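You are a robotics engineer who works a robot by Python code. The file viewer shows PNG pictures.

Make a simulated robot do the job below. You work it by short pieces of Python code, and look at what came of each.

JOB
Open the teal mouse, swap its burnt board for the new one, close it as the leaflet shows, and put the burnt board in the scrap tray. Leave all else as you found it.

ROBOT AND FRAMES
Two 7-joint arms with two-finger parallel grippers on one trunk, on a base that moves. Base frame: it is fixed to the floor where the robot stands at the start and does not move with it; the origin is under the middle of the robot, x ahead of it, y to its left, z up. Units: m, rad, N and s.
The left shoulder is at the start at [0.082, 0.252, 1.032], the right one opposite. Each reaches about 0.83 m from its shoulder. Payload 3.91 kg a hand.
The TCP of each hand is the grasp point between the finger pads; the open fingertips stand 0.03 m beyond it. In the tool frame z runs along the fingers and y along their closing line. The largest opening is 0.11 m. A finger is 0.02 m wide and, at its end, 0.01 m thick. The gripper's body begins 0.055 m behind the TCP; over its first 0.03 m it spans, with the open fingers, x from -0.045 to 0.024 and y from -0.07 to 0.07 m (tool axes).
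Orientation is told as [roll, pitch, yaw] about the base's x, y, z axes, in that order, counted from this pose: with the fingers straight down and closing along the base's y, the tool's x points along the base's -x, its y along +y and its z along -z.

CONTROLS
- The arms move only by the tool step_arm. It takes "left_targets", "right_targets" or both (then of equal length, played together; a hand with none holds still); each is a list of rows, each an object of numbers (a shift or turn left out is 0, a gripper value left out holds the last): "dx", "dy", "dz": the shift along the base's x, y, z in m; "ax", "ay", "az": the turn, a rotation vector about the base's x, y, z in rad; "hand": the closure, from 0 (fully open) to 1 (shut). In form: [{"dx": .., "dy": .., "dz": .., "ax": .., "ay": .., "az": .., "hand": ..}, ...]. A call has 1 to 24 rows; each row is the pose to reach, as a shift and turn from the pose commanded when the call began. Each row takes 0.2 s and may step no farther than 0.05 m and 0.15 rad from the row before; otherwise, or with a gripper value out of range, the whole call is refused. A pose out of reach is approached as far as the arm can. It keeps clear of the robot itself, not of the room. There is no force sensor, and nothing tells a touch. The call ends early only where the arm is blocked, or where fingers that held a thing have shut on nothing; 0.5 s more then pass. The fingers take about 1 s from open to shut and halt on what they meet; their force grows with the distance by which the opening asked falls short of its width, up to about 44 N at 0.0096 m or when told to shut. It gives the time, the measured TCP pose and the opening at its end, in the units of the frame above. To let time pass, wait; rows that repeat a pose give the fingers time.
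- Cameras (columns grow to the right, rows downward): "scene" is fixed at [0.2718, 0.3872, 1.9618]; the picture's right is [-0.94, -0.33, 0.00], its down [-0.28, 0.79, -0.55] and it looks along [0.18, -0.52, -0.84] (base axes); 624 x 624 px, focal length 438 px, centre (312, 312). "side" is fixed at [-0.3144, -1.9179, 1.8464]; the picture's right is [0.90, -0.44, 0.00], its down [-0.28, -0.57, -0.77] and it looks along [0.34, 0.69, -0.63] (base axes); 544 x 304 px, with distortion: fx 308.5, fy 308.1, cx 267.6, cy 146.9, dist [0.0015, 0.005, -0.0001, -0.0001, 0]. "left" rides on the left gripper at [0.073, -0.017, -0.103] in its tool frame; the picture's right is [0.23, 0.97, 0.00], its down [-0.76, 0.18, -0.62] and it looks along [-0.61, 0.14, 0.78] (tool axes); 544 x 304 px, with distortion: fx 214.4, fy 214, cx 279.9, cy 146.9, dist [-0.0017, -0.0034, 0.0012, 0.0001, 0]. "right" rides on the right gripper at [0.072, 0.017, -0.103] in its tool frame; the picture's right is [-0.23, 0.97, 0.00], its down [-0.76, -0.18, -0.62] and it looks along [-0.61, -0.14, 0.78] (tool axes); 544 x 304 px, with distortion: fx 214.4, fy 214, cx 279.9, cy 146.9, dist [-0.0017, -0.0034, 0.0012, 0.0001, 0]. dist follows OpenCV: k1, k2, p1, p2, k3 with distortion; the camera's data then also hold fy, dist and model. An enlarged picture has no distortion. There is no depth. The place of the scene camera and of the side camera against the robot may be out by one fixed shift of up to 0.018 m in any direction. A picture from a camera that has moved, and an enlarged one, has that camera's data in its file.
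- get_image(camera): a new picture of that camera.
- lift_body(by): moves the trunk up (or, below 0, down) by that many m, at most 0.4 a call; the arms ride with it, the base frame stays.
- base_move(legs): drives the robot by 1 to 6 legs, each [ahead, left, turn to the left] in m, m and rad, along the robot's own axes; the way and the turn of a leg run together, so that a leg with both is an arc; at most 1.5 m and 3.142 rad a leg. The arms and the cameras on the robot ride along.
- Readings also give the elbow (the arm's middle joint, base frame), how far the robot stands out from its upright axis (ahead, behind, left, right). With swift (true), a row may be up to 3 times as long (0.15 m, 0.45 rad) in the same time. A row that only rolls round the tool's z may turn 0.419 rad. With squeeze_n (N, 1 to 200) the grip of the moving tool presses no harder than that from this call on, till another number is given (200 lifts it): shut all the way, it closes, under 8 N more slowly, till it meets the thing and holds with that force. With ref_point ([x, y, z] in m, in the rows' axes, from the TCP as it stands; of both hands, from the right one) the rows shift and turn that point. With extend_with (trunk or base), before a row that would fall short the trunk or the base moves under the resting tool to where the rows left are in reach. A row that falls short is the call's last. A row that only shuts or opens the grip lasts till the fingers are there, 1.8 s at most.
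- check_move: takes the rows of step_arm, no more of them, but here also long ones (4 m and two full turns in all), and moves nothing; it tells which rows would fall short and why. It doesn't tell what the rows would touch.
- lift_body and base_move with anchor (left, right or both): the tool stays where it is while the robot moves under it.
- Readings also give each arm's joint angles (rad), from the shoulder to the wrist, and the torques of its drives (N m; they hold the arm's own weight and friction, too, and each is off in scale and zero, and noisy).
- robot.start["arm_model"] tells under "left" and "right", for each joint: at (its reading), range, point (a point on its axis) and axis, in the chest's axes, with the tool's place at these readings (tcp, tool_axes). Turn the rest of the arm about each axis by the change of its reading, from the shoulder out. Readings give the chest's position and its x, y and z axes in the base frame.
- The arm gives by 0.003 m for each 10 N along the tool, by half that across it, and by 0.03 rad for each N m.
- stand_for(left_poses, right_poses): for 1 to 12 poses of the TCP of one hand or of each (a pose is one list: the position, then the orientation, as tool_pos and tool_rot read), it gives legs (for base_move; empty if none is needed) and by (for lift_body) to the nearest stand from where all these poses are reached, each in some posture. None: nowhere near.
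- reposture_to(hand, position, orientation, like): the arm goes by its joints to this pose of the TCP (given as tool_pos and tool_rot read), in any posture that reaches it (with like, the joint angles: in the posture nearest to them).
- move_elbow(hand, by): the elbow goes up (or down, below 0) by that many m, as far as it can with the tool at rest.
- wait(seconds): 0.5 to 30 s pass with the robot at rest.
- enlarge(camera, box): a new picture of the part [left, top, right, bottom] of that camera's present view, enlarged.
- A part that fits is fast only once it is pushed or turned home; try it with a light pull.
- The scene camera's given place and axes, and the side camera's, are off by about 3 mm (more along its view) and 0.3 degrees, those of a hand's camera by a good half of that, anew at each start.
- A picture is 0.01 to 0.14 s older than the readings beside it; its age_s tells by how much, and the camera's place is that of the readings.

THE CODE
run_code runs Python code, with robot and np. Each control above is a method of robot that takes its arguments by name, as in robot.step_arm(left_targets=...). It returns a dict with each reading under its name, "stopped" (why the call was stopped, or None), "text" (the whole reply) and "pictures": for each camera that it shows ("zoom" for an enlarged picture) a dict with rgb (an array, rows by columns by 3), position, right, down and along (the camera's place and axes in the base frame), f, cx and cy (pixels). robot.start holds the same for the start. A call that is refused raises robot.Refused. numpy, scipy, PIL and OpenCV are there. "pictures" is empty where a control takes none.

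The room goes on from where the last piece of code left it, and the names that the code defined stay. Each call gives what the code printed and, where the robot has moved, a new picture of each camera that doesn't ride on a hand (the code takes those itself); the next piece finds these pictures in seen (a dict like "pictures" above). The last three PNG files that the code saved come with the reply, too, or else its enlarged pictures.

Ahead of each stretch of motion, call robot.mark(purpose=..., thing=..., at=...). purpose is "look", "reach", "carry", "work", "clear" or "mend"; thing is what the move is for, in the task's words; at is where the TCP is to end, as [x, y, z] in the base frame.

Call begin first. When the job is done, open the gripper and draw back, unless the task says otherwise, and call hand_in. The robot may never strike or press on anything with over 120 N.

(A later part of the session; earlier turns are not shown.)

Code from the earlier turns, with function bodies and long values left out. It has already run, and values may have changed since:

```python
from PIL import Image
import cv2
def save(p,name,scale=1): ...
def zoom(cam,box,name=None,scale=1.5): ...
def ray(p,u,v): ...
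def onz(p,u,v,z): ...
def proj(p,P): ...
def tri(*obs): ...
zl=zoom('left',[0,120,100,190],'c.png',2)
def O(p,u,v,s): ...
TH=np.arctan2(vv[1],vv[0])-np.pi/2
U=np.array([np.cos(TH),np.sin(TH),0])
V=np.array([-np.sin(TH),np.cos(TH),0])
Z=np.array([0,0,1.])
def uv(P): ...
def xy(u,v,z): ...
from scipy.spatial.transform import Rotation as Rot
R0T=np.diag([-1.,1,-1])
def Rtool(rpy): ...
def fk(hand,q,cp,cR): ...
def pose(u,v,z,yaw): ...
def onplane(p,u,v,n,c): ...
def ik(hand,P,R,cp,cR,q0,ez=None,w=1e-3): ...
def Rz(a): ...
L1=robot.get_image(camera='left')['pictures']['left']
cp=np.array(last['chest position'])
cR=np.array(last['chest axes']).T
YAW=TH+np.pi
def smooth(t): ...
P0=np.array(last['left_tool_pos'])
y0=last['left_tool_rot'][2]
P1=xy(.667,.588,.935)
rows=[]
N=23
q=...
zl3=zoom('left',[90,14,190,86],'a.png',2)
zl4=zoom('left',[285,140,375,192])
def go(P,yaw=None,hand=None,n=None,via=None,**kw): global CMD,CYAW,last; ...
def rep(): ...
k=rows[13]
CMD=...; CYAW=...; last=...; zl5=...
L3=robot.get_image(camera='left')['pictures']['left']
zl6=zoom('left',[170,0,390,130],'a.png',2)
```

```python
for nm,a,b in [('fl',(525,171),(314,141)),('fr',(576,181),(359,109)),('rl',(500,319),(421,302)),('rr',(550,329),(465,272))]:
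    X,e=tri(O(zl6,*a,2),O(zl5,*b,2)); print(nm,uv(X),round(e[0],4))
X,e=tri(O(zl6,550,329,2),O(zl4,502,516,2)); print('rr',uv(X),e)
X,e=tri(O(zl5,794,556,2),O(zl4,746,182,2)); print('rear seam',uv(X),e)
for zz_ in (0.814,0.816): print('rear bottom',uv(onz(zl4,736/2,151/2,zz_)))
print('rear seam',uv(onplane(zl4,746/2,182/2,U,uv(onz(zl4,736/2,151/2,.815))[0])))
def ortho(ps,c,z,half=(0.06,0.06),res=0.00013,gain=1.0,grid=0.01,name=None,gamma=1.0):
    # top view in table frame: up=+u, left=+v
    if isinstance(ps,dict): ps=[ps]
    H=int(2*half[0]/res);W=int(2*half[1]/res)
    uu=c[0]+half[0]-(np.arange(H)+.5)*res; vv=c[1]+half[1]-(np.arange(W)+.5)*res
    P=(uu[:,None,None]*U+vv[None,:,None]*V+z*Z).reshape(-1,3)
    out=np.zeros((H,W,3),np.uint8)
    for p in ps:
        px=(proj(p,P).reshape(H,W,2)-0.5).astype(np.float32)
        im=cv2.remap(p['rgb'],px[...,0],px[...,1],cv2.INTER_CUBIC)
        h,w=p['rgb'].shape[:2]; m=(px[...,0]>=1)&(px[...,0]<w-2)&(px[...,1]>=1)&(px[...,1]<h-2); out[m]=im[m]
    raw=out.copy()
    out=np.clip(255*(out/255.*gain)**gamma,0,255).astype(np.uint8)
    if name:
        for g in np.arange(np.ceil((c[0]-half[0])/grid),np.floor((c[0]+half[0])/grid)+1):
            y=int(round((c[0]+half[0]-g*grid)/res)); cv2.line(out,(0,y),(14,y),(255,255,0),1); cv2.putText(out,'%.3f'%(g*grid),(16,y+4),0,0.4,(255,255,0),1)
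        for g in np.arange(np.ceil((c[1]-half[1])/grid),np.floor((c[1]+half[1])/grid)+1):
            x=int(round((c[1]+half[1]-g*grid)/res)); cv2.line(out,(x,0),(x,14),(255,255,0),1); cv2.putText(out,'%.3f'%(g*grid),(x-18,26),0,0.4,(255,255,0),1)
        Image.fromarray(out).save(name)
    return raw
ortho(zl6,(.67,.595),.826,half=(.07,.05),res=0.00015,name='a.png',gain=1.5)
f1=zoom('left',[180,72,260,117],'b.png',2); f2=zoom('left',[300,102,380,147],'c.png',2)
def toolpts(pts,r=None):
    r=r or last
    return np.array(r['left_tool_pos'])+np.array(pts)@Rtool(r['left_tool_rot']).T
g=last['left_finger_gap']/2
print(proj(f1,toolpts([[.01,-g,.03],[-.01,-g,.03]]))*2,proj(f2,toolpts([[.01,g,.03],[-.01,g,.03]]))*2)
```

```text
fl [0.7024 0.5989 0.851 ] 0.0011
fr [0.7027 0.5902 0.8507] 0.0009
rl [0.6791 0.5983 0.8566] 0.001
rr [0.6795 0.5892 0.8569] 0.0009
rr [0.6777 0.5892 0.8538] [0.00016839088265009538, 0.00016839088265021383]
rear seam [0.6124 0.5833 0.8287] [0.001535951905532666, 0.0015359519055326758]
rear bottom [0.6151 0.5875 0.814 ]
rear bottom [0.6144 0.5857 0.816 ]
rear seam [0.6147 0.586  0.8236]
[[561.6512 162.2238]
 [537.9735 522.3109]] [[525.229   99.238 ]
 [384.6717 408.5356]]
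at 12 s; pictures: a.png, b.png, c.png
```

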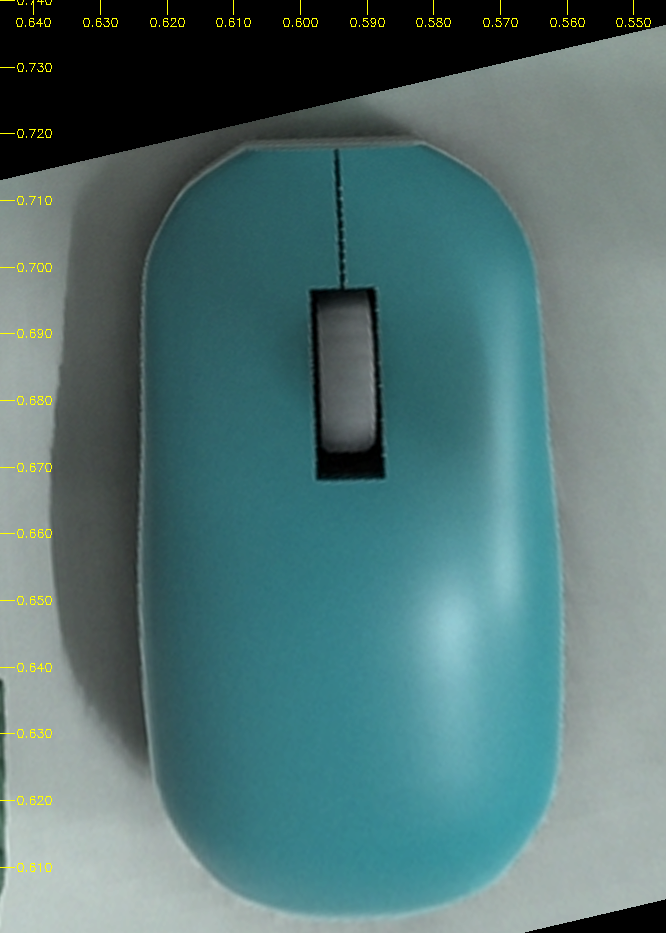

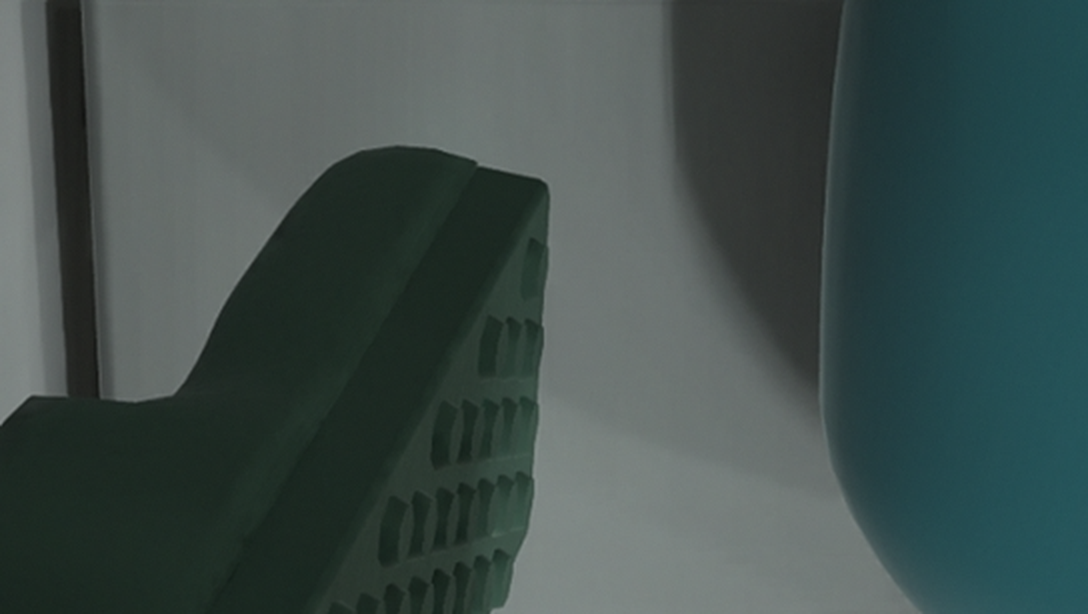

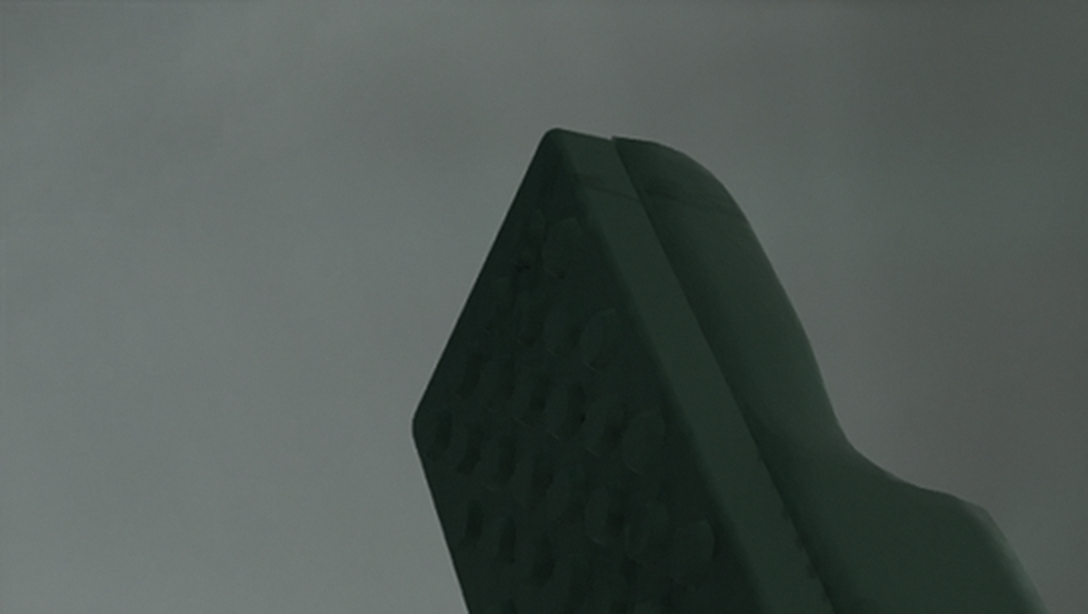

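```python
def tiles(boxes=None):
    boxes=boxes or [[150,0,420,152],[215,0,335,68],[215,55,335,123],[215,110,335,178]]
    return [zoom('left',b) for b in boxes]
T0=tiles(); r_T0=last
MY=YAW+0.022
go((.660,.593,.859),yaw=MY,n=7)
L4=robot.get_image(camera='left')['pictures']['left']; save(L4,'a.png',2)
zl7=zoom('left',[140,0,420,157],'b.png',2); r7=last
```

```text
t 13.9 tcp [0.6606 0.5927 0.858 ] cmd [0.66  0.593 0.859] rot [-0.003  -0.002   0.0251] gap 0.0819 elbow [0.3545 0.5698 1.0731] tq [18.2, -2.21, 7.9, -0.54, -0.04, -0.07, 0.2]
at 14 s; pictures: scene, side, a.png, b.png
```

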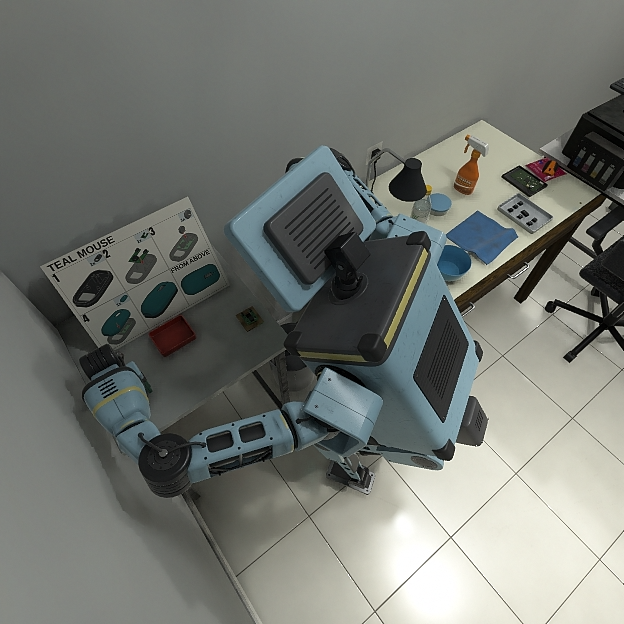

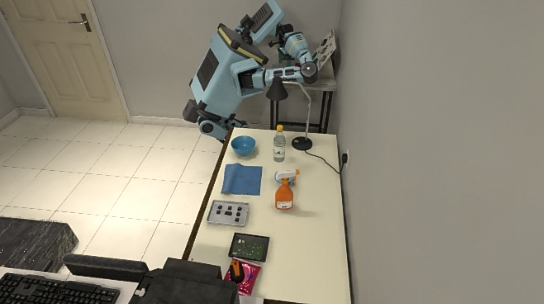

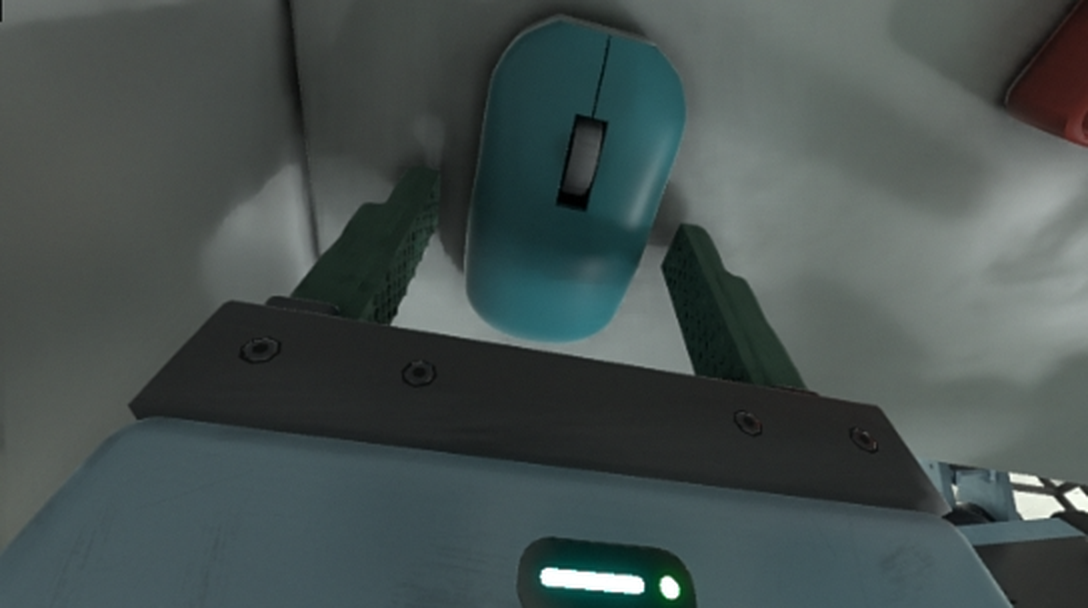

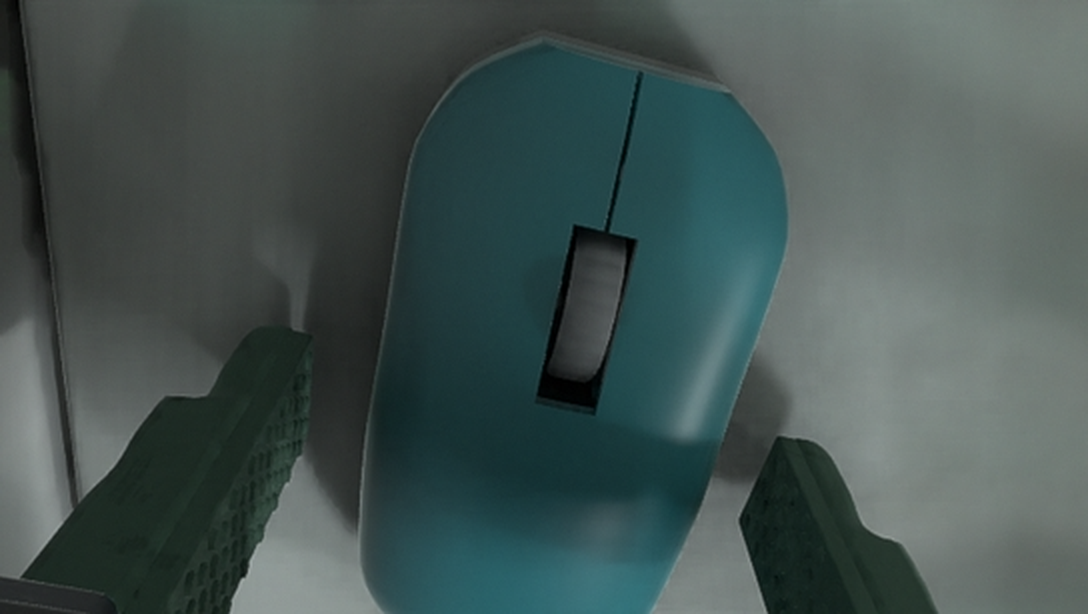

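```python
for nm,a,b in [('fl',(525,171),(573,224)),('fr',(576,181),(638,239)),('rl',(500,320),(534,404)),('rr',(550,330),(595,416)),('split',(572,50),(641,72))]:
    X,e=tri(O(zl6,*a,2),O(zl7,*b,2)); print(nm,uv(X),round(e[0],4))
T1=tiles([[140,0,420,157],[190,60,290,116],[290,90,390,146],[240,0,350,62],[240,50,350,112]]); r_T1=last
ortho(T1,(.67,.593),.828,half=(.06,.06),res=0.00013,name='a.png',gain=1.5)
save(T1[3],'b.png',2)
```

```text
fl [0.6988 0.5987 0.8367] 0.0003
fr [0.7    0.5896 0.84  ] 0.0003
rl [0.6745 0.5982 0.846 ] 0.0001
rr [0.6748 0.5885 0.8458] 0.0001
split [0.7189 0.5951 0.836 ] 0.0004
at 14 s; pictures: a.png, b.png
```

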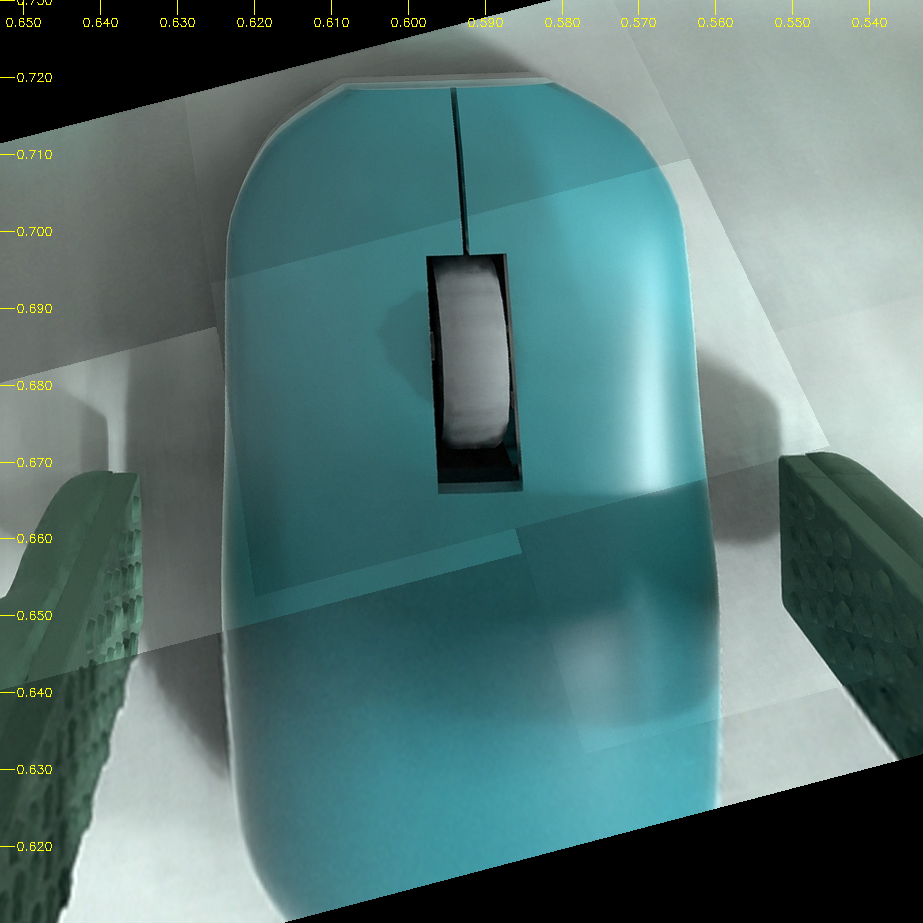

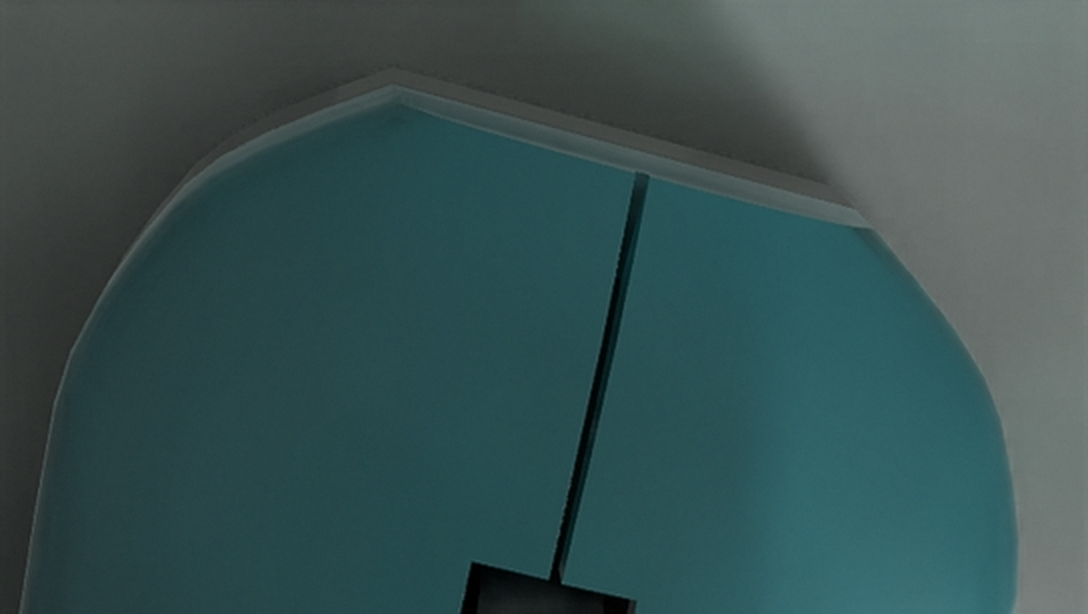

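```python
def grip(h,sq=None,n=1):
    global last
    kw={} if sq is None else dict(squeeze_n=sq)
    last=robot.step_arm(left_targets=[dict(hand=float(h))]*n,**kw); 
    if last['stopped']: print('STOPPED',last['stopped'])
    rep()
robot.mark(purpose='reach',thing='shell of the teal mouse',at=[float(x) for x in CMD])
grip(1,15)
BX=[[140,0,420,157],[240,0,350,62],[240,50,350,112]]
T2=tiles(BX); r_T2=last
robot.mark(purpose='work',thing='shell of the teal mouse',at=[float(x) for x in xy(.660,.593,.915)])
go((.660,.593,.871),n=6)
T3=tiles(BX); r_T3=last
save(T2[0],'a.png',2); save(T3[0],'b.png',2)
```

```text
t 15.8 tcp [0.6595 0.593  0.8587] cmd [0.66  0.593 0.859] rot [-0.001  -0.002   0.0251] gap 0.0596 elbow [0.3545 0.5698 1.0731] tq [18.63, -2.18, 8.02, -1.14, 0.01, 0.0, 0.22]
t 17.2 tcp [0.6598 0.5925 0.8694] cmd [0.66  0.593 0.871] rot [-0.003  -0.002   0.0251] gap 0.0596 elbow [0.3521 0.569  1.0773] tq [19.38, -3.2, 8.57, -1.32, 0.15, 0.07, 0.17]
at 17 s; pictures: scene, side, a.png, b.png
```

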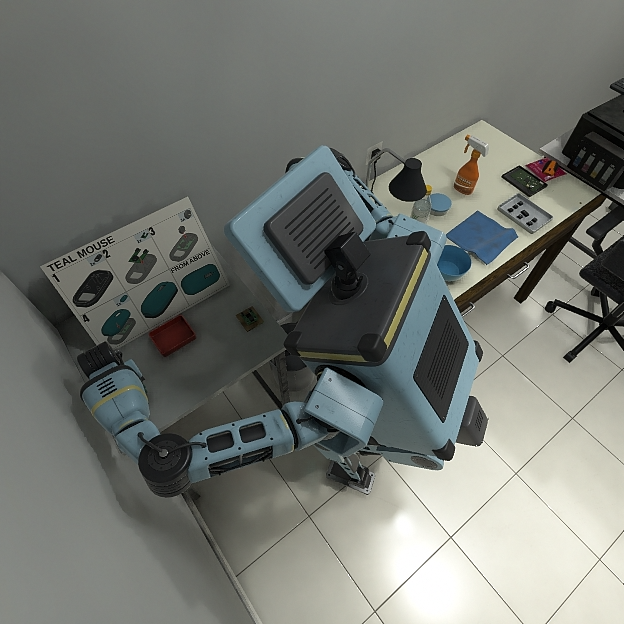

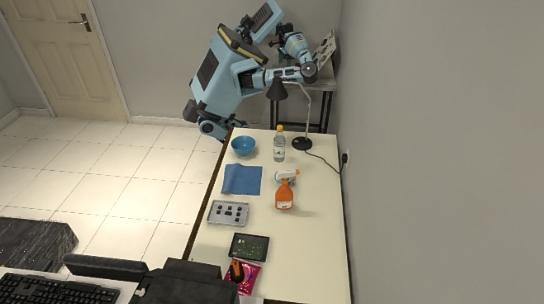

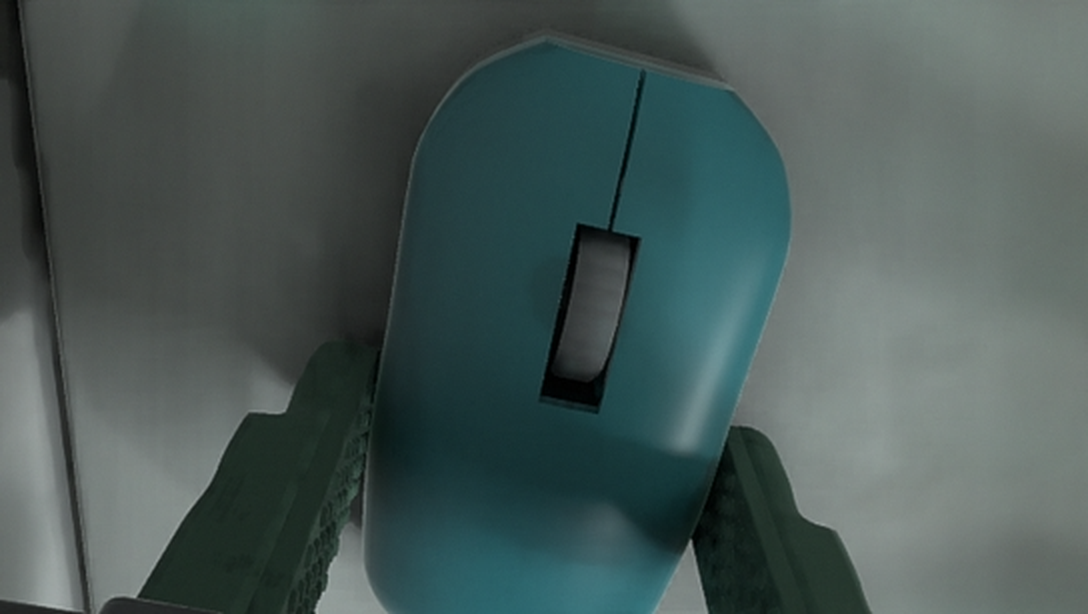

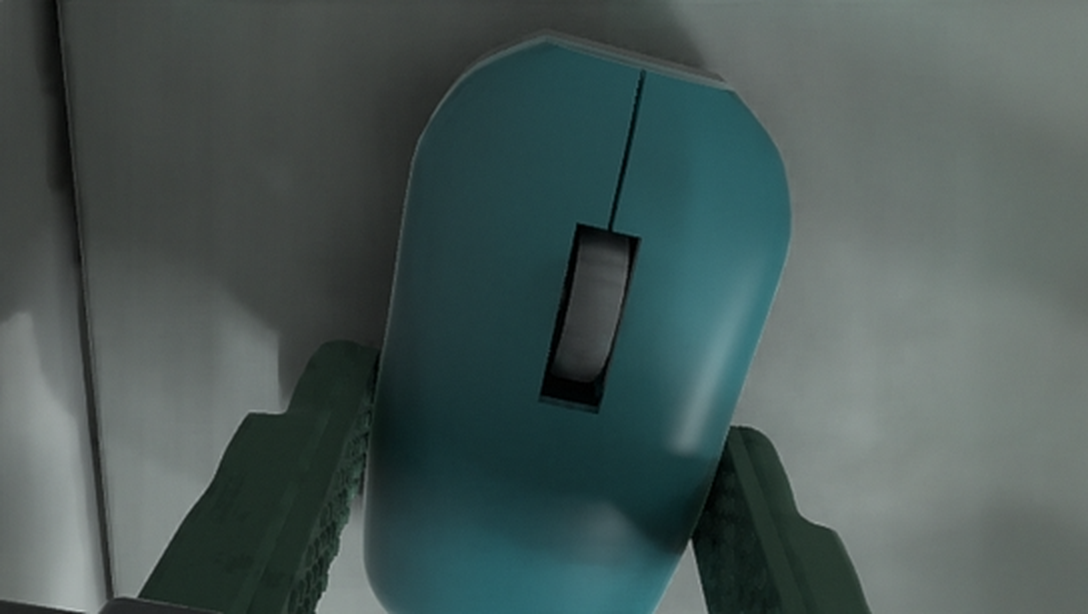

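```python
z1=zoom('scene',[120,365,180,425],'a.png',1.3)
z2=zoom('side',[268,35,312,70],'b.png',2)
# table's left edge from the hand pictures
def edge_line(p,ucs,zg=0.815):
    out=[]
    for uc in ucs:
        vs=np.arange(0.668,0.692,0.00005); px=proj(p,np.array([xy(uc,v,zg) for v in vs]))-0.5
        g=cv2.remap(cv2.GaussianBlur(p['rgb'].mean(2).astype(np.float32),(0,0),0.7),px[:,0].astype(np.float32)[None],px[:,1].astype(np.float32)[None],cv2.INTER_CUBIC,borderMode=cv2.BORDER_REPLICATE)[0]
        from scipy.ndimage import gaussian_filter1d as gf
        out.append(vs[np.argmin(gf(g,4,order=1))])
    return np.array(out)
for p in (T0[0],T1[0],T3[0]):
    print(uv(p['position']),edge_line(p,[.64,.65,.66,.67,.68,.69]))
print(uv(zl5['position']),uv(onz(zl5,100/2,395/2,.815)),uv(onz(zl5,300/2,603/2,.815)))
print(uv(zl4['position']),uv(onz(zl4,820/2,571/2,.815)),uv(onz(zl4,960/2,485/2,.815)))
```

```text
[0.7381 0.6044 1.0386] [0.6824 0.6826 0.6827 0.6826 0.6827 0.6827]
[0.7319 0.6109 0.9614] [0.6828 0.6828 0.683  0.683  0.6831 0.6831]
[0.7321 0.6119 0.9734] [0.6838 0.684  0.684  0.6841 0.6842 0.6843]
[0.6947 0.4737 1.0747] [0.691  0.6861 0.815 ] [0.6431 0.6862 0.815 ]
[0.4939 0.3035 1.146 ] [0.6712 0.6861 0.815 ] [0.6383 0.6858 0.815 ]
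at 17 s; pictures: a.png, b.png
```

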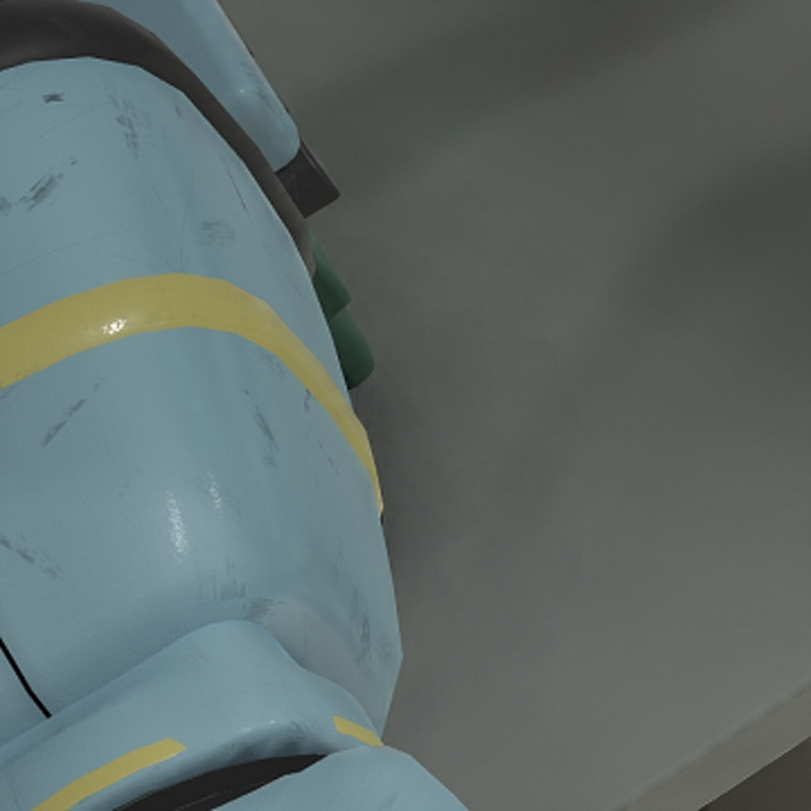

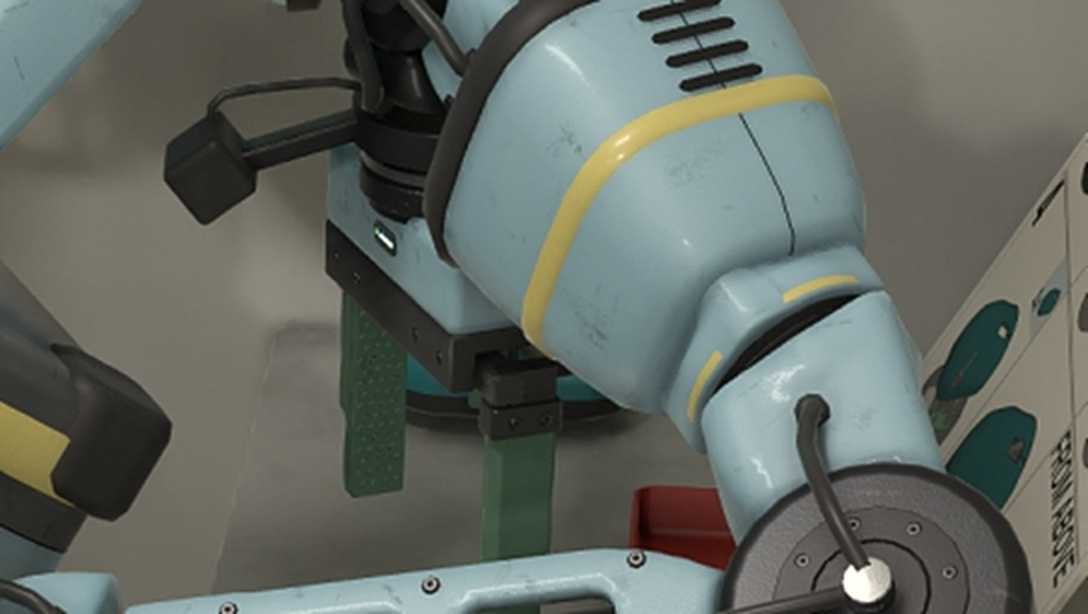

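```python
acc=[zoom('side',[274,49,298,63]) for i in range(4)]
z3=acc[0]; im=np.mean([a['rgb'].astype(float) for a in acc],0)
Image.fromarray(np.clip(255*(im/255*2.2)**0.8,0,255).astype(np.uint8)).resize((1088,614),Image.LANCZOS).save('a.png')
print(z3['f'],np.linalg.norm(z3['position']-xy(.66,.56,.83)))
```

```text
4782.8 2.547039699701593
at 17 s; pictures: a.png
```

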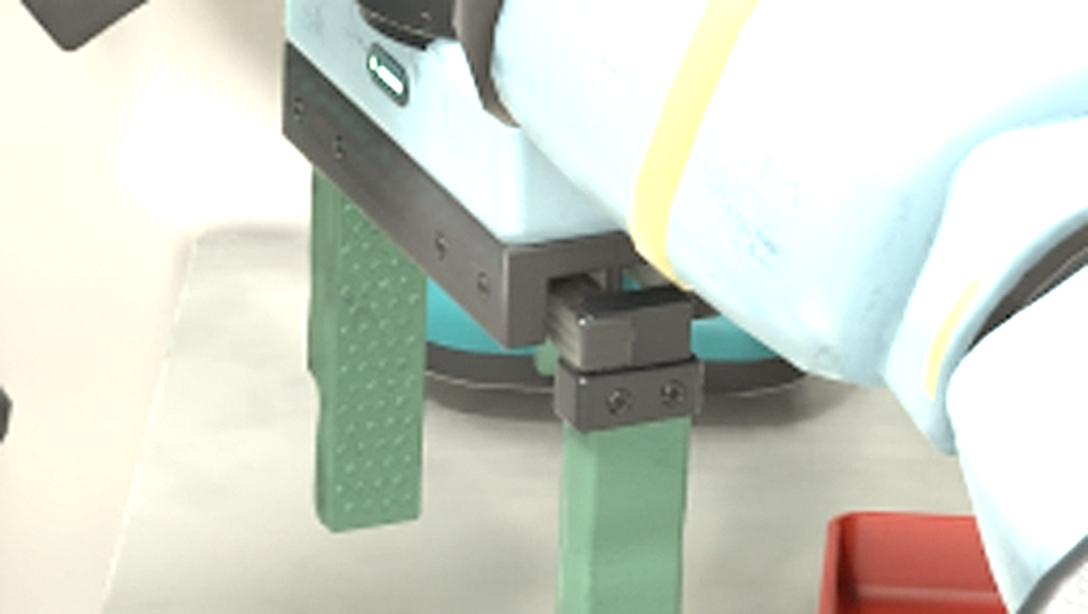

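```python
robot.mark(purpose='mend',thing='shell of the teal mouse',at=[float(x) for x in xy(.660,.593,.8645)])
go((.660,.593,.8588),n=4)
grip(0.36)
go((.660,.593,.8650),n=2)
grip(1,15)
T4=tiles(BX); r_T4=last
def sideview(name,box=[274,49,298,63],gain=2.0):
    acc=[zoom('side',box) for i in range(3)]
    im=np.mean([a['rgb'].astype(float) for a in acc],0)
    Image.fromarray(np.clip(255*(im/255*gain)**0.8,0,255).astype(np.uint8)).resize((1088,614),Image.LANCZOS).save(name); return acc[0]
robot.mark(purpose='work',thing='shell of the teal mouse',at=[float(x) for x in xy(.660,.593,.877)])
go((.660,.593,.877),n=6)
T5=tiles(BX); r_T5=last
save(T4[0],'a.png',2); save(T5[0],'b.png',2); sideview('c.png');
```

```text
t 18.3 tcp [0.6598 0.5928 0.8573] cmd [0.66   0.593  0.8588] rot [-0.001  -0.002   0.0241] gap 0.0596 elbow [0.3555 0.5729 1.0731] tq [18.06, -2.22, 8.16, -0.8, -0.02, -0.09, 0.22]
t 18.8 tcp [0.6598 0.5928 0.8573] cmd [0.66   0.593  0.8588] rot [-0.001  -0.002   0.0241] gap 0.0706 elbow [0.3555 0.5729 1.0731] tq [18.17, -2.64, 8.0, -0.65, 0.05, -0.01, 0.23]
t 19.6 tcp [0.6611 0.5919 0.8642] cmd [0.66  0.593 0.865] rot [-0.001  -0.002   0.0241] gap 0.0706 elbow [0.3552 0.5692 1.0759] tq [18.76, -2.58, 8.07, -0.79, 0.11, -0.05, 0.17]
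t 20.8 tcp [0.661  0.5919 0.8642] cmd [0.66  0.593 0.865] rot [-0.001  -0.002   0.0241] gap 0.0593 elbow [0.3552 0.5692 1.0759] tq [18.15, -2.28, 7.91, -0.89, 0.07, -0.08, 0.18]
t 22.3 tcp [0.6594 0.5933 0.8767] cmd [0.66  0.593 0.877] rot [-0.001  -0.002   0.0251] gap 0.0593 elbow [0.3503 0.5704 1.0837] tq [18.01, -3.42, 7.85, -1.02, 0.03, -0.16, 0.21]
at 22 s; pictures: scene, side, a.png, b.png, c.png
```

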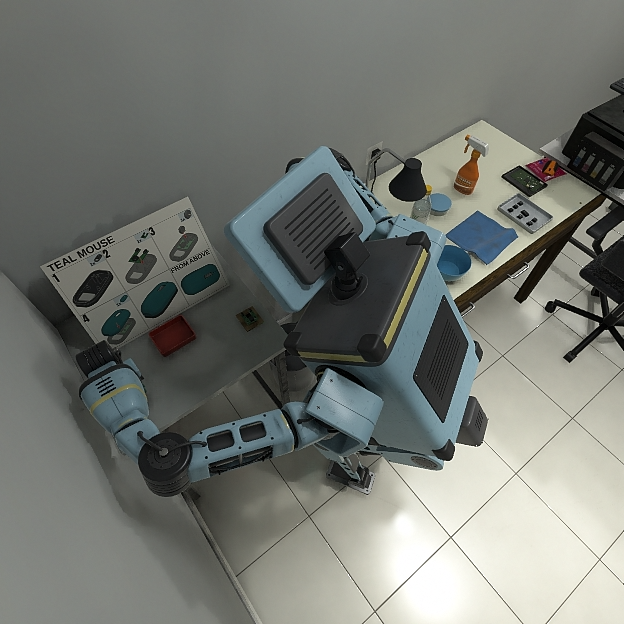

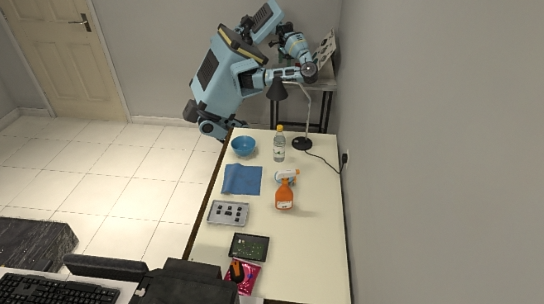

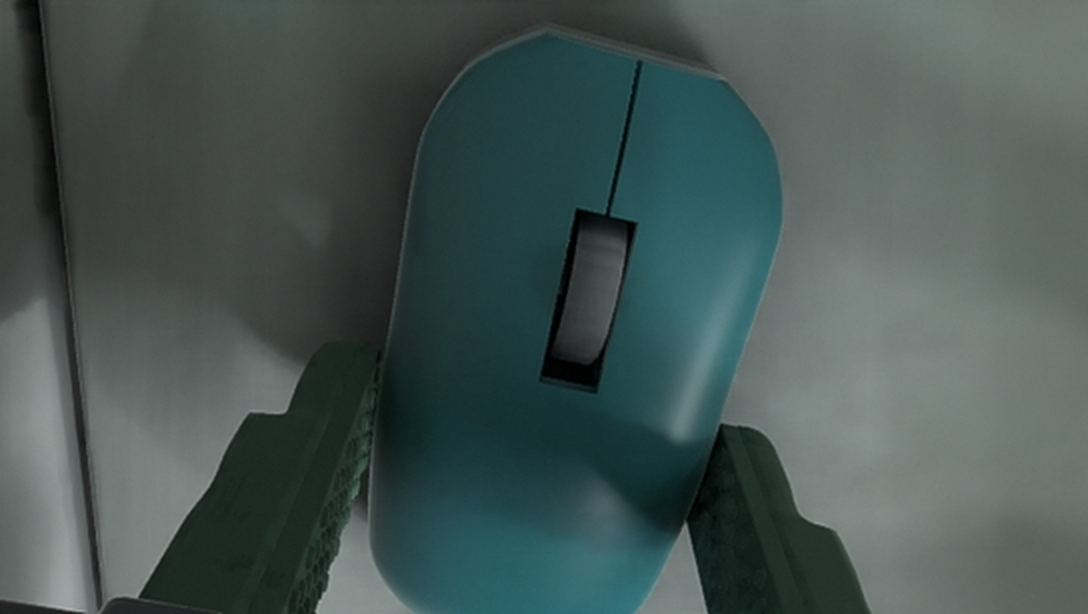

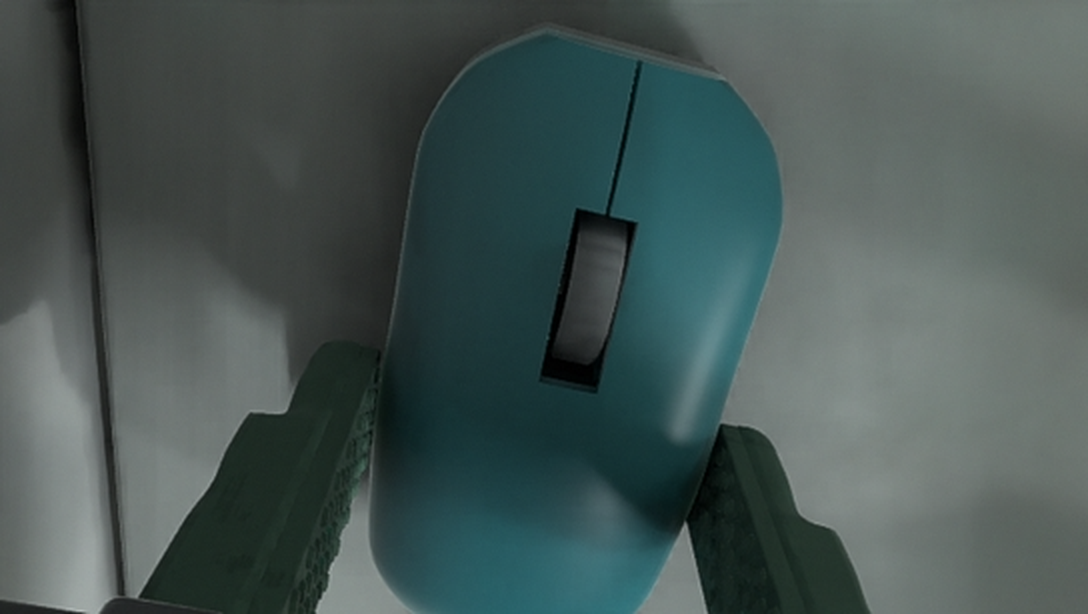

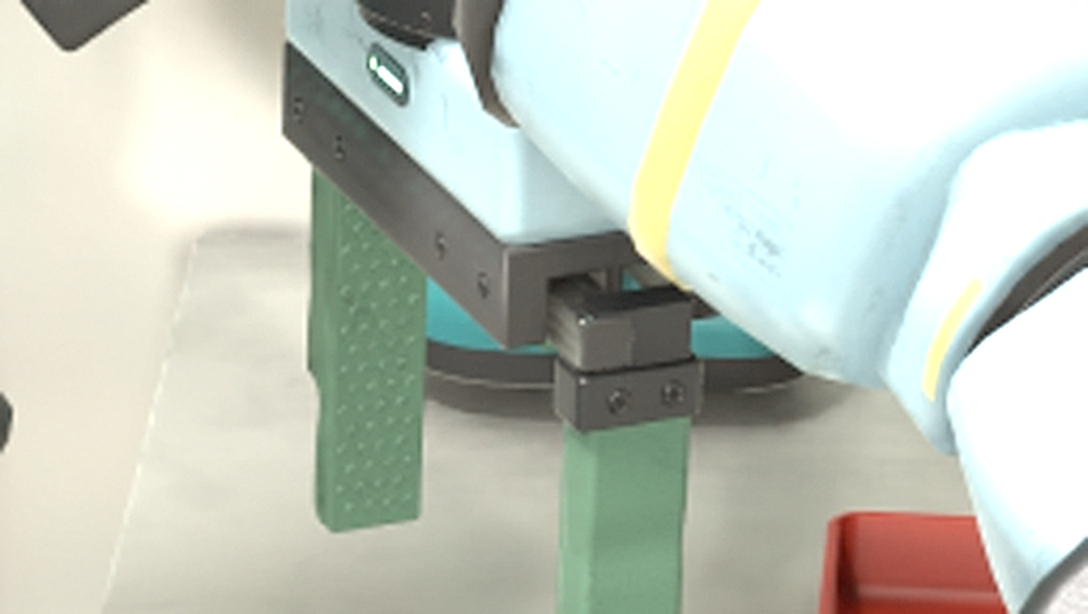

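```python
from scipy.spatial.transform import Slerp
ZT=0.819
def Rh(phi,pitch=np.pi/2):
    d=np.cos(phi)*U+np.sin(phi)*V
    z=d*np.cos(pitch)-Z*np.sin(pitch); x=d*np.sin(pitch)+Z*np.cos(pitch)
    return np.c_[x,np.cross(z,x),z]
print(np.abs(Rh(0.022)-Rtool([0,0,MY])).max())
ST={'left':[CMD.copy(),Rh(0.022)],'right':[np.array([0.574,-0.3594,1.0437]),Rtool([0,0,-0.097])]}
def bez(pts,t):
    pts=[np.array(p,float) for p in pts]
    while len(pts)>1: pts=[a+(b-a)*t for a,b in zip(pts,pts[1:])]
    return pts[0]
def path(hand,P,R=None,ctrl=(),n=8,h=None,rspan=(0,1),hspan=None):
    p0,R0=ST[hand]; R=R0 if R is None else R
    rv=Rot.from_matrix(R@R0.T).as_rotvec(); pts=[p0]+[xy(*c) for c in ctrl]+[xy(*P)]
    rows=[];poses=[]
    for i in range(1,n+1):
        t=i/n; p=bez(pts,smooth(t)); a=rv*smooth(np.clip((t-rspan[0])/(rspan[1]-rspan[0]),0,1)); d=p-p0
        row=dict(zip(('dx','dy','dz','ax','ay','az'),map(float,np.r_[d,a])))
        if h is not None and (hspan is None or t>=hspan): row['hand']=float(h)
        rows.append(row); poses.append((p,Rot.from_rotvec(a).as_matrix()@R0))
    return rows,poses
HP=np.array([[x,y,z] for x in(-.045,.024) for y in(-.07,.07) for z in(-.055,-.085)]+[[x,y,.03] for x in(-.01,.01) for y in(-.06,.06)])
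def sim(hand,poses,step=3):
    cp=np.array(last['chest position']); cR=np.array(last['chest axes']).T; q=np.array(last[hand+'_joint angles'])
    for i,(p,R) in enumerate(poses):
        q,e,pts=ik(hand,p,R,cp,cR,q)
        if i%step==step-1 or i==len(poses)-1:
            W=p+HP@R.T
            print(hand,i,uv(p),round(e,4),'elb',uv(pts[3]).round(3),'wr',uv(pts[5]).round(3),'low',uv(W[np.argmin(W[:,2])]).round(3),q.round(2))
PH=np.pi/2; PIT=np.radians(28)
lr,lp=path('left',(.625,.385,.876),Rh(PH),ctrl=[(.655,.57,.90),(.625,.40,.90)],n=24)
rr,rp=path('right',(.625,.290,.876),Rh(PH,PIT),ctrl=[(.66,.10,1.02),(.625,.21,.93)],n=24,h=0.27)
sim('left',lp);sim('right',rp)
print(robot.check_move(left_targets=lr,right_targets=rr)['text'])
```

```text
4.440892098500626e-16
left 2 [0.6592 0.5892 0.8798] 0.0 elb [0.352 0.569 1.086] wr [0.659 0.589 1.07 ] low [0.644 0.648 0.85 ] [ 2.43  0.89 -1.88  1.44 -1.39  1.5   0.12]
left 5 [0.656  0.5726 0.8861] 0.0 elb [0.348 0.569 1.091] wr [0.656 0.573 1.076] low [0.631 0.628 0.856] [ 2.46  0.9  -1.88  1.51 -1.39  1.5   0.35]
left 8 [0.6495 0.5366 0.8919] 0.0 elb [0.343 0.569 1.097] wr [0.649 0.537 1.082] low [0.611 0.584 0.862] [ 2.49  0.91 -1.89  1.64 -1.38  1.5   0.71]
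left 11 [0.6406 0.486  0.8941] 0.0 elb [0.344 0.568 1.105] wr [0.64  0.486 1.084] low [0.591 0.521 0.864] [ 2.52  0.9  -1.9   1.8  -1.37  1.48  1.16]
left 14 [0.6323 0.4362 0.8916] 0.0 elb [0.353 0.564 1.112] wr [0.632 0.436 1.082] low [0.575 0.456 0.862] [ 2.54  0.87 -1.9   1.93 -1.36  1.45  1.6 ]
left 17 [0.627  0.4022 0.8855] 0.0 elb [0.364 0.559 1.117] wr [0.627 0.402 1.075] low [0.566 0.407 0.855] [ 2.55  0.83 -1.92  2.01 -1.36  1.41  1.96]
left 20 [0.6252 0.3878 0.879 ] 0.0 elb [0.371 0.556 1.118] wr [0.625 0.388 1.069] low [0.565 0.382 0.849] [ 2.55  0.8  -1.93  2.04 -1.36  1.39  2.19]
left 23 [0.625 0.385 0.876] 0.0 elb [0.373 0.556 1.118] wr [0.625 0.385 1.066] low [0.565 0.375 0.846] [ 2.55  0.8  -1.93  2.05 -1.37  1.38  2.26]
right 2 [0.6747 0.0291 1.0403] 0.0 elb [ 0.833 -0.205  1.086] wr [0.683 0.023 1.23 ] low [ 0.706 -0.021  1.007] [ 2.29  0.59 -0.99  2.2  -1.05  1.96 -1.3 ]
right 5 [0.6679 0.0585 1.0281] 0.0 elb [ 0.835 -0.202  1.072] wr [0.697 0.035 1.214] low [0.684 0.006 0.988] [ 2.24  0.58 -1.01  2.18 -1.09  1.82 -1.13]
right 8 [0.6571 0.1026 1.0045] 0.0 elb [ 0.837 -0.197  1.045] wr [0.707 0.048 1.18 ] low [0.651 0.053 0.958] [ 2.15  0.58 -1.04  2.18 -1.2   1.6  -0.87]
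right 11 [0.6446 0.1548 0.9712] 0.0 elb [ 0.836 -0.19   1.006] wr [0.703 0.062 1.126] low [0.614 0.117 0.923] [ 2.03  0.55 -1.1   2.23 -1.44  1.34 -0.53]
right 14 [0.6338 0.2069 0.9348] 0.0 elb [ 0.827 -0.172  0.956] wr [0.683 0.078 1.065] low [0.585 0.189 0.892] [ 1.87  0.49 -1.16  2.26 -1.81  1.15 -0.1 ]
right 17 [0.6274 0.2505 0.9036] 0.0 elb [ 0.804 -0.148  0.896] wr [0.656 0.097 1.012] low [0.569 0.252 0.869] [ 1.68  0.39 -1.19  2.25 -2.24  1.11  0.28]
right 20 [0.6252 0.2795 0.8832] 0.0 elb [ 0.774 -0.129  0.85 ] wr [0.634 0.115 0.977] low [0.565 0.296 0.857] [ 1.53  0.29 -1.19  2.22 -2.54  1.13  0.51]
right 23 [0.625 0.29  0.876] 0.0 elb [ 0.76  -0.122  0.833] wr [0.625 0.122 0.965] low [0.565 0.312 0.853] [ 1.48  0.25 -1.19  2.19 -2.65  1.14  0.58]
every row is in reach
at 22 s; pictures: scene, side
```

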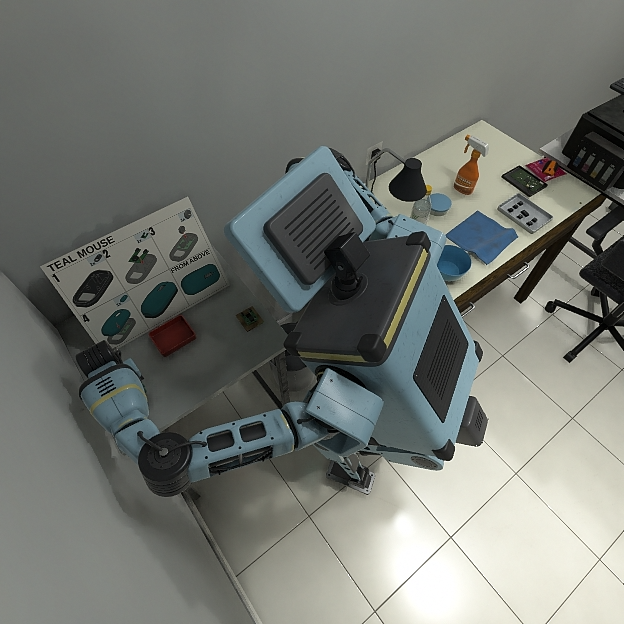

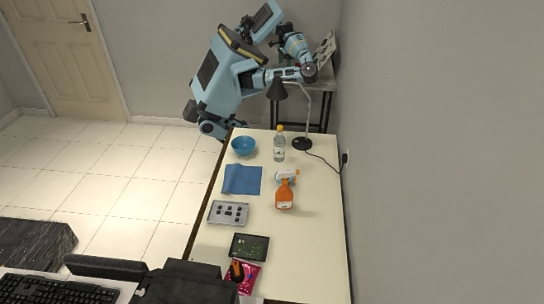

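```python
cp=np.array(last['chest position']); cR=np.array(last['chest axes']).T; qr0=np.array(last['right_joint angles'])
PRE=(.625,.275,.89)
q1,e,pts=ik('right',xy(*PRE),Rh(PH,PIT),cp,cR,np.array([2.1,.3,-1.8,2.2,-1.8,1,0.5]),ez=1.02)
print(q1,e,uv(pts[3]))
for t in np.linspace(0,1,11):
    p,R,pts=fk('right',qr0+(q1-qr0)*t,cp,cR); W=p+HP@R.T
    print(round(t,1),uv(p),'elb',uv(pts[3]).round(3),'low',uv(W[np.argmin(W[:,2])]).round(3),'cam',uv(p+R@[.072,.017,-.103]).round(3))
q2,e,pts=ik('right',xy(.625,.338,.844),Rh(PH,PIT),cp,cR,q1);print(q2,e,uv(pts[3]),uv(pts[5]))
def rpy(R): return [float(x) for x in Rot.from_matrix(R@R0T).as_euler('xyz')]
print(rpy(Rh(PH,PIT)))
```

```text
[ 2.1363  0.3566 -1.7362  2.2542 -2.7261  0.8631  1.289 ] 7.479056591013592e-06 [ 0.8287 -0.1211  1.0195]
0.0 [0.6766 0.0192 1.046 ] elb [ 0.832 -0.205  1.091] low [ 0.696 -0.038  1.016] cam [0.605 0.    1.149]
0.1 [0.6822 0.0569 1.0239] elb [ 0.833 -0.195  1.085] low [ 0.684 -0.001  0.988] cam [0.605 0.05  1.124]
0.2 [0.6884 0.0929 1.003 ] elb [ 0.834 -0.186  1.078] low [0.675 0.042 0.961] cam [0.611 0.097 1.103]
0.3 [0.6941 0.1269 0.9839] elb [ 0.834 -0.177  1.072] low [0.686 0.08  0.936] cam [0.621 0.137 1.087]
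0.4 [0.6979 0.1586 0.9668] elb [ 0.835 -0.168  1.065] low [0.678 0.122 0.913] cam [0.631 0.169 1.074]
0.5 [0.6985 0.1876 0.9516] elb [ 0.834 -0.16   1.057] low [0.669 0.164 0.895] cam [0.641 0.193 1.064]
0.6 [0.6949 0.2136 0.9381] elb [ 0.834 -0.152  1.05 ] low [0.658 0.204 0.882] cam [0.648 0.209 1.056]
0.7 [0.686  0.236  0.9259] elb [ 0.833 -0.144  1.043] low [0.643 0.239 0.874] cam [0.651 0.218 1.046]
0.8 [0.6714 0.2543 0.9143] elb [ 0.832 -0.136  1.035] low [0.622 0.267 0.87 ] cam [0.651 0.221 1.035]
0.9 [0.651  0.2676 0.9026] elb [ 0.83  -0.128  1.027] low [0.596 0.287 0.868] cam [0.648 0.221 1.02 ]
1.0 [0.625 0.275 0.89 ] elb [ 0.829 -0.121  1.02 ] low [0.685 0.297 0.867] cam [0.642 0.218 1.002]
[ 2.0367  0.1951 -1.7709  1.9986 -2.8024  0.7827  1.2722] 1.5455435081989847e-06 [ 0.8099 -0.0713  0.9853] [0.625  0.1702 0.9332]
[0.0, 1.0821041362364845, -2.157459620543297]
at 22 s; pictures: none, as the robot has not moved
```

```python
for ph in (70,80,90,100):
    for ez in (0.9,0.96,1.02,1.08):
        q2,e,pts=ik('right',xy(.625,.338,.844),Rh(np.radians(ph),PIT),cp,cR,q1,ez=ez);print(ph,ez,q2.round(2),round(e,4),uv(pts[3]).round(3))
```

```text
70 0.9 [ 2.02  0.06 -1.76  2.01 -2.86  1.23  1.51] 0.0022 [ 0.789 -0.03   0.979]
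70 0.96 [ 2.08  0.04 -1.81  2.01 -2.86  1.22  1.59] 0.0012 [ 0.789 -0.025  0.998]
70 1.02 [ 2.15  0.02 -1.88  2.01 -2.86  1.19  1.69] 0.0 [ 0.787 -0.019  1.02 ]
70 1.08 [ 2.34 -0.06 -2.02  2.01 -2.83  1.13  1.92] 0.0 [ 0.771 -0.     1.08 ]
80 0.9 [ 1.76  0.16 -1.55  2.02 -2.86  1.09  1.1 ] 0.0006 [ 0.785 -0.07   0.904]
80 0.96 [ 1.95  0.15 -1.71  2.02 -2.86  1.03  1.33] 0.0004 [ 0.799 -0.058  0.959]
80 1.02 [ 2.12  0.11 -1.85  2.02 -2.86  0.99  1.53] 0.001 [ 0.801 -0.045  1.011]
80 1.08 [ 2.24  0.07 -1.94  2.02 -2.86  0.95  1.68] 0.0021 [ 0.795 -0.033  1.049]
90 0.9 [ 1.75  0.21 -1.5   2.   -2.72  0.9   0.89] 0.0 [ 0.791 -0.088  0.9  ]
90 0.96 [ 1.95  0.21 -1.69  2.   -2.77  0.81  1.15] 0.0 [ 0.807 -0.077  0.96 ]
90 1.02 [ 2.15  0.17 -1.87  2.   -2.86  0.74  1.44] 0.0 [ 0.809 -0.062  1.02 ]
90 1.08 [ 2.2   0.15 -1.91  2.   -2.86  0.73  1.5 ] 0.0011 [ 0.808 -0.057  1.035]
100 0.9 [ 1.74  0.25 -1.46  1.95 -2.48  0.74  0.6 ] 0.0 [ 0.795 -0.1    0.901]
100 0.96 [ 1.95  0.25 -1.67  1.95 -2.58  0.61  0.88] 0.0 [ 0.812 -0.091  0.96 ]
100 1.02 [ 2.15  0.21 -1.87  1.95 -2.75  0.51  1.24] 0.0 [ 0.815 -0.076  1.02 ]
100 1.08 [ 2.25  0.18 -1.96  1.95 -2.86  0.48  1.45] 0.0005 [ 0.811 -0.066  1.049]
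at 22 s; pictures: none, as the robot has not moved
```

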